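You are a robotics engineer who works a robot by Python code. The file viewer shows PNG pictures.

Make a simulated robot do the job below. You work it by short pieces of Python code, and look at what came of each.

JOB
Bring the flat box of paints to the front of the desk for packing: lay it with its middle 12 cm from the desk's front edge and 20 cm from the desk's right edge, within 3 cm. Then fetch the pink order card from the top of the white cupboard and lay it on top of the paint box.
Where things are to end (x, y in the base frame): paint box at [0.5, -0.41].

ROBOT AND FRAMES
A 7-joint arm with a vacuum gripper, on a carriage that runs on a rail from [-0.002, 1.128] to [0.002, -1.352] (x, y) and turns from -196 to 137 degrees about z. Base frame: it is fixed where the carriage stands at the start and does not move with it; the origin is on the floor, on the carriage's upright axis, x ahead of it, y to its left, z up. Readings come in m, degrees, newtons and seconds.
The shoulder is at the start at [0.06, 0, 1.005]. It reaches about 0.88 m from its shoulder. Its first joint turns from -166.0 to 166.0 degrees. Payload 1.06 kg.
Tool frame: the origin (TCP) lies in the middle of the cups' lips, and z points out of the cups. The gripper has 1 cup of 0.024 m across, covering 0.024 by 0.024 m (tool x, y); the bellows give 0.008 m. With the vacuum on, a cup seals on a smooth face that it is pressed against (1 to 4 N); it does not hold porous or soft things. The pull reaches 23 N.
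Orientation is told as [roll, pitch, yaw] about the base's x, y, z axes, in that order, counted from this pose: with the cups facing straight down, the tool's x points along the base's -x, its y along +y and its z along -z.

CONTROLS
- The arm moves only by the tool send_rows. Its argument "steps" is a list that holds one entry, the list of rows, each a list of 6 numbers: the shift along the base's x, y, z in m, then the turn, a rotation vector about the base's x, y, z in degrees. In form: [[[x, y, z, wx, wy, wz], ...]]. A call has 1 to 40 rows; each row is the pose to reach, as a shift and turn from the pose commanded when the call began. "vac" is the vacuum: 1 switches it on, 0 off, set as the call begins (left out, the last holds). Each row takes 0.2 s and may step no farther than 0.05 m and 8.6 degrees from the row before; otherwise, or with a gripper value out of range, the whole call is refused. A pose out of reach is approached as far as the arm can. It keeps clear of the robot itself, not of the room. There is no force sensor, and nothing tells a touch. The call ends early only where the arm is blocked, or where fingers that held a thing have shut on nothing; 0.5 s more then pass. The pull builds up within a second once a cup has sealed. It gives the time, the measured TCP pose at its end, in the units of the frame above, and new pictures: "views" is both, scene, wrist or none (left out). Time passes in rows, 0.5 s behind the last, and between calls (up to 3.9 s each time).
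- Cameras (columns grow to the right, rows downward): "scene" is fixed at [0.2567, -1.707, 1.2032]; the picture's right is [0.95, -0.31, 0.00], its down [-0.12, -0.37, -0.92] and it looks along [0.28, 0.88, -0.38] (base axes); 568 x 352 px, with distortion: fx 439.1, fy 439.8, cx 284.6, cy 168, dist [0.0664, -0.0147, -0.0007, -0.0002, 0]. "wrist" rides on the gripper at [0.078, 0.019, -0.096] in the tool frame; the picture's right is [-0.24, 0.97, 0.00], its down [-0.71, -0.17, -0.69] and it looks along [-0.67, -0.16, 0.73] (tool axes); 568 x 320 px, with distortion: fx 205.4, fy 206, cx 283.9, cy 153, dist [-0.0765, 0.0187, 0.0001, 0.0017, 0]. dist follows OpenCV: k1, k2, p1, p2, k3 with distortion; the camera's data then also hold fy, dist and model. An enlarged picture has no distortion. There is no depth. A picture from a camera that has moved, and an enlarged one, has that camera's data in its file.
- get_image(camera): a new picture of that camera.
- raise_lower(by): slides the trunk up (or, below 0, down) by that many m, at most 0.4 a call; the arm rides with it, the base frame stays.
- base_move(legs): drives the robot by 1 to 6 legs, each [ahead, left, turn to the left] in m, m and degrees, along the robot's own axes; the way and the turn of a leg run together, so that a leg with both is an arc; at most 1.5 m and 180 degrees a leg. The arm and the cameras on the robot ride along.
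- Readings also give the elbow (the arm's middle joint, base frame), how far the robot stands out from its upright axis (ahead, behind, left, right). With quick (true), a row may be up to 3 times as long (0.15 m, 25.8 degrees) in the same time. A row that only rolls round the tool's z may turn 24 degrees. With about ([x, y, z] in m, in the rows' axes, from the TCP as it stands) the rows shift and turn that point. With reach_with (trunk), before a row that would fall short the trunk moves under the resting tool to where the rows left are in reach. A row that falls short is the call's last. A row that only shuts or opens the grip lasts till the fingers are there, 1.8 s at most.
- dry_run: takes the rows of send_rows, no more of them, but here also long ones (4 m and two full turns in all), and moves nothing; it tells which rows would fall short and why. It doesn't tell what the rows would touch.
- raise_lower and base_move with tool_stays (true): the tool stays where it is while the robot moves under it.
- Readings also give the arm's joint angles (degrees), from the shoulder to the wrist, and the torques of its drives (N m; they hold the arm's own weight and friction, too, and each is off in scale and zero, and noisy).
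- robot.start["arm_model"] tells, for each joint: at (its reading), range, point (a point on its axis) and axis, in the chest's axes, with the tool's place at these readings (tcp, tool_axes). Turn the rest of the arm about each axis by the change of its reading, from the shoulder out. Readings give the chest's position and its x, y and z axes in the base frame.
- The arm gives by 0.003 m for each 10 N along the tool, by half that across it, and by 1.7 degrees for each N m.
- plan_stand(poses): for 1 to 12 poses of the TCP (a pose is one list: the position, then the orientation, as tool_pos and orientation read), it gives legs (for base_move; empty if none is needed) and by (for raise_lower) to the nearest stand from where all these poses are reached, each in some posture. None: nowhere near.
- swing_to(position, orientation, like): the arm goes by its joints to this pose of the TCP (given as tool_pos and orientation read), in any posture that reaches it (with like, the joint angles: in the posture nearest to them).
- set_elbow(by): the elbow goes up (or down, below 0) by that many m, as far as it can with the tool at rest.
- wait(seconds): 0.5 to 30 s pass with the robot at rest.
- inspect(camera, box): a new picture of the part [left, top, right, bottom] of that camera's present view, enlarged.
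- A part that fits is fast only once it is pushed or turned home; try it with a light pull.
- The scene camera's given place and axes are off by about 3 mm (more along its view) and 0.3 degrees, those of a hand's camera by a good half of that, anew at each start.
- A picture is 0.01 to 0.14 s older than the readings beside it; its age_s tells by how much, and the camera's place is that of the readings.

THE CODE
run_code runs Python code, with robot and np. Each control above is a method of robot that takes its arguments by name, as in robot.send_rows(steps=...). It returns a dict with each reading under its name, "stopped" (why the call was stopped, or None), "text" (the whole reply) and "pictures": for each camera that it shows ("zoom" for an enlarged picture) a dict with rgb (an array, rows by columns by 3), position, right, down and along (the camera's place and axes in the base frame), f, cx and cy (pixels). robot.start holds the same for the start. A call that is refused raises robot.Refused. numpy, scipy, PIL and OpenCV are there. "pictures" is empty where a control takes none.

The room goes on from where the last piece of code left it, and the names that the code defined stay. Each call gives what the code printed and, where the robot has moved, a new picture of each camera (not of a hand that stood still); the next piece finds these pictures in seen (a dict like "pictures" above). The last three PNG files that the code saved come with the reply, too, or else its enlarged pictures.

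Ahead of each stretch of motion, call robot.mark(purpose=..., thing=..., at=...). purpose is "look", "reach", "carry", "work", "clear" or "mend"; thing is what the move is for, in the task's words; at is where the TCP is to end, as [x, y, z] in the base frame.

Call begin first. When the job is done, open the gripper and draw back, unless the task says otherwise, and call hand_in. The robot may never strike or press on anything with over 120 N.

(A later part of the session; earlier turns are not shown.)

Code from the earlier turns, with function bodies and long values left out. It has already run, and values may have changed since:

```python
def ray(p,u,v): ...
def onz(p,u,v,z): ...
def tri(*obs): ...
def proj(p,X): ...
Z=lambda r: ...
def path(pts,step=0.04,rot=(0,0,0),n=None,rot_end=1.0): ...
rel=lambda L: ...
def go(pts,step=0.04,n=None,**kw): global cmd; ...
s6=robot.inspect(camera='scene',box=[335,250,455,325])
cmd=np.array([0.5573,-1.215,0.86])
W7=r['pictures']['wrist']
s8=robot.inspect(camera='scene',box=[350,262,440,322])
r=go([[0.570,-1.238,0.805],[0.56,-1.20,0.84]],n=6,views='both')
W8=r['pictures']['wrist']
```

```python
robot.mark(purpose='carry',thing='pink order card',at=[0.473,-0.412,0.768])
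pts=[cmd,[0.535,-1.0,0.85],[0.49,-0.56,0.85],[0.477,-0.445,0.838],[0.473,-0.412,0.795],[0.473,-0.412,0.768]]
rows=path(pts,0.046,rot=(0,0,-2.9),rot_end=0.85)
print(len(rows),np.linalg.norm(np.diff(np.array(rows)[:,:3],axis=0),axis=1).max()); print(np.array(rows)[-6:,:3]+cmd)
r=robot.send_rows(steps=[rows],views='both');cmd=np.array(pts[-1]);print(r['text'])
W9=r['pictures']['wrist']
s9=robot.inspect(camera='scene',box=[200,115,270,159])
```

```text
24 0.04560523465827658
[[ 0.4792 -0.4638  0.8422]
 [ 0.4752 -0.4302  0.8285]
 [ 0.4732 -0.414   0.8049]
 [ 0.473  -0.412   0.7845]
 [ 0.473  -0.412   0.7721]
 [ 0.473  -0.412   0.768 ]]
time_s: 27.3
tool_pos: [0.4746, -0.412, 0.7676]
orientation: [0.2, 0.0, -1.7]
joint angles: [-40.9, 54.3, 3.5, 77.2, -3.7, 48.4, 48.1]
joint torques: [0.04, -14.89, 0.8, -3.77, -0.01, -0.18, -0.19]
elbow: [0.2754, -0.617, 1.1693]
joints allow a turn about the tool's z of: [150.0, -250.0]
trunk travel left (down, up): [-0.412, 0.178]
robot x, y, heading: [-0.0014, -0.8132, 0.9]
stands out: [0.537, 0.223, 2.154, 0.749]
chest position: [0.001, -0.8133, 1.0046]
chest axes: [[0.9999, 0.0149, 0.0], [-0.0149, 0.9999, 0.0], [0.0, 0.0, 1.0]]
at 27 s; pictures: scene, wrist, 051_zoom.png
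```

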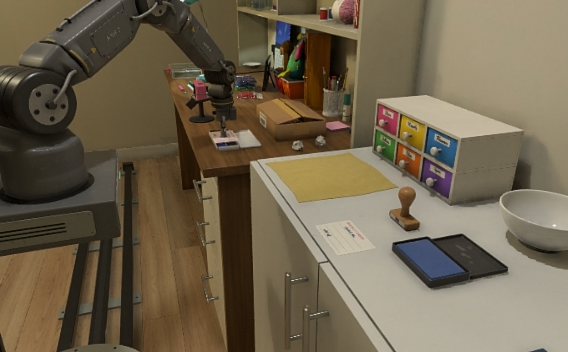

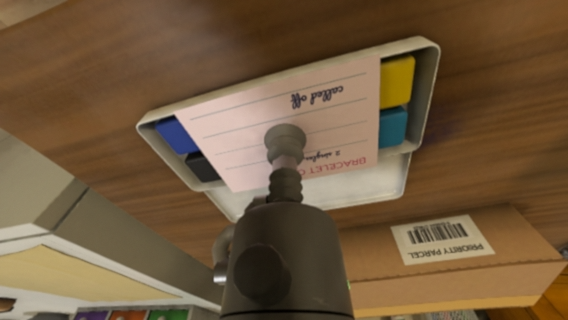

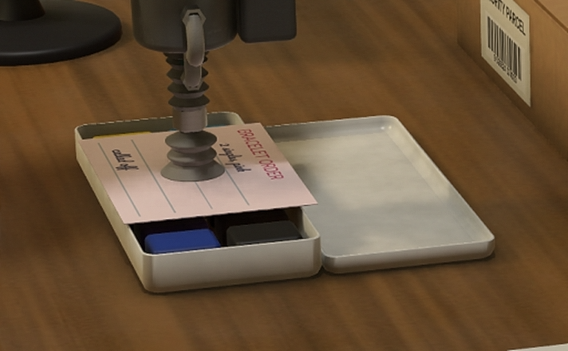

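```python
w9=robot.inspect(camera='wrist',box=[330,20,450,110])
w10=robot.inspect(camera='wrist',box=[125,90,265,205])
print('card',tri((Z(s9),80,140),(W9,379,54)),tri((Z(s9),125,223),(W9,174,112)),tri((Z(s9),318,203),(W9,232,192)),tri((Z(s9),260,123),(W9,378,167)))
print('tray',tri((Z(s9),76,127),(W9,436,41)),tri((Z(s9),146,254),(W9,137,125)),tri((Z(s9),318,237),(W9,196,190)),tri((Z(s9),236,112),(W9,417,149)))
```

```text
card (array([ 0.4367, -0.3591,  0.769 ]), [0.0016, 0.0016]) (array([ 0.4377, -0.4635,  0.7688]), [0.0011, 0.0011]) (array([ 0.5113, -0.4641,  0.7687]), [0.0012, 0.0012]) (array([ 0.5113, -0.357 ,  0.7686]), [0.0004, 0.0004])
tray (array([ 0.4386, -0.3333,  0.7662]), [0.0019, 0.0019]) (array([ 0.4402, -0.4926,  0.7661]), [0.0013, 0.0013]) (array([ 0.5049, -0.493 ,  0.7657]), [0.001, 0.001]) (array([ 0.506 , -0.3305,  0.7651]), [0.0012, 0.0012])
at 27 s; pictures: 053_zoom.png, 054_zoom.png
```

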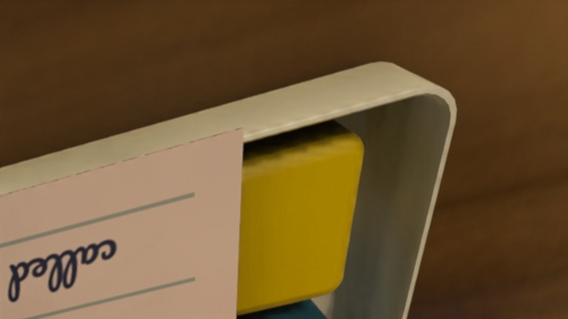

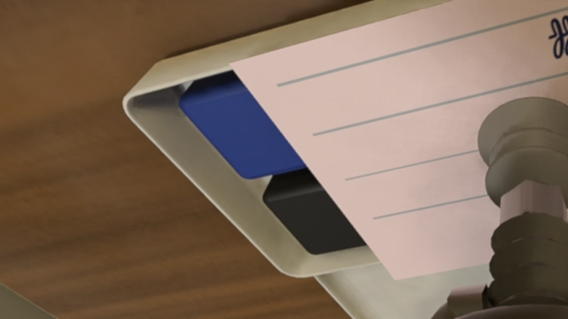

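```python
robot.mark(purpose='clear',thing='pink order card',at=[0.42,-0.45,0.91])
pts=[cmd,[0.473,-0.412,0.81],[0.42,-0.45,0.91]]
rows=[[0,0,-0.001,0,0,0]]*2+path(pts,n=7)
r=robot.send_rows(steps=[rows],vac=0,views='both');cmd=np.array(pts[-1]);print(r['text'])
W10=r['pictures']['wrist'];S10=r['pictures']['scene']
s10=robot.inspect(camera='scene',box=[200,115,270,159])
s11=robot.inspect(camera='scene',box=[150,40,370,176])
w11=robot.inspect(camera='wrist',box=[230,30,430,170])
```

```text
time_s: 29.6
tool_pos: [0.4182, -0.4498, 0.9087]
orientation: [0.0, -0.2, -1.8]
joint angles: [-41.4, 30.8, 4.3, 93.3, -2.7, 56.0, 49.2]
joint torques: [-0.19, -15.64, 0.56, -7.07, -0.06, 0.0, -0.16]
elbow: [0.207, -0.6757, 1.2727]
joints allow a turn about the tool's z of: [160.0, -260.0]
trunk travel left (down, up): [-0.412, 0.178]
robot x, y, heading: [-0.0014, -0.8131, 0.9]
stands out: [0.479, 0.223, 2.154, 0.749]
chest position: [0.001, -0.8132, 1.0046]
chest axes: [[0.9999, 0.0149, 0.0001], [-0.0149, 0.9999, 0.0], [-0.0001, 0.0, 1.0]]
at 30 s; pictures: scene, wrist, 056_zoom.png, 057_zoom.png, 058_zoom.png
```

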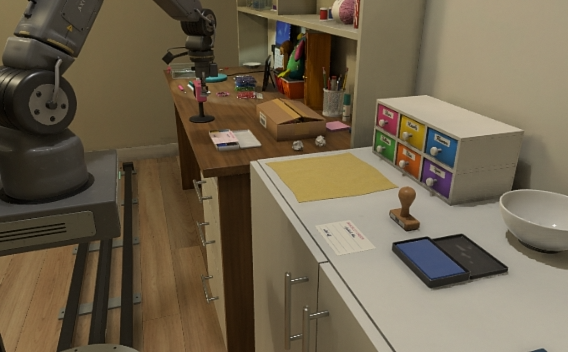

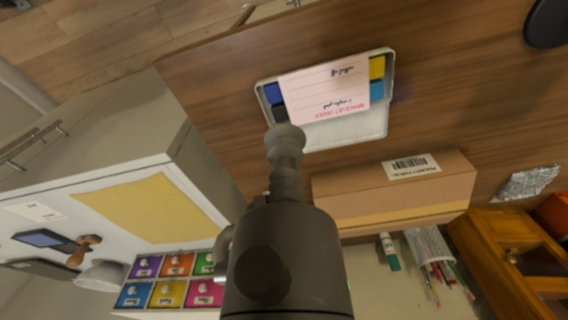

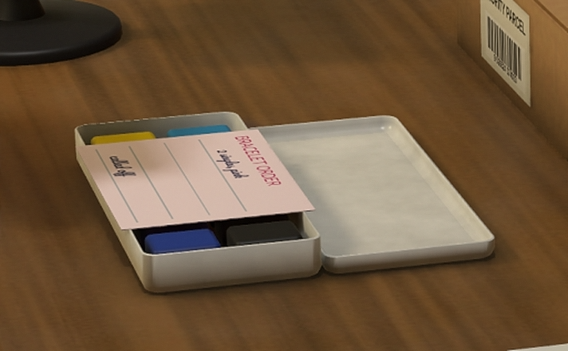

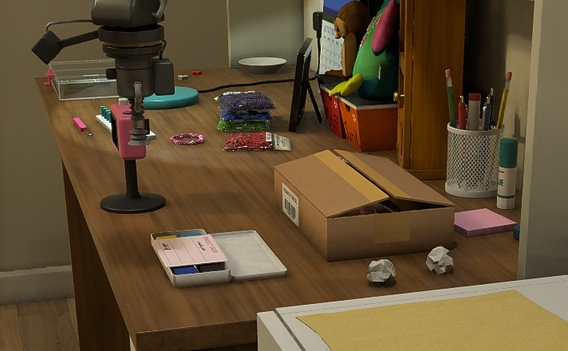

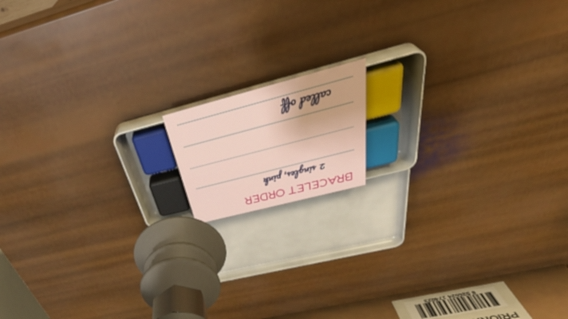

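Request:
hand_in()

```text
Handed in.
```

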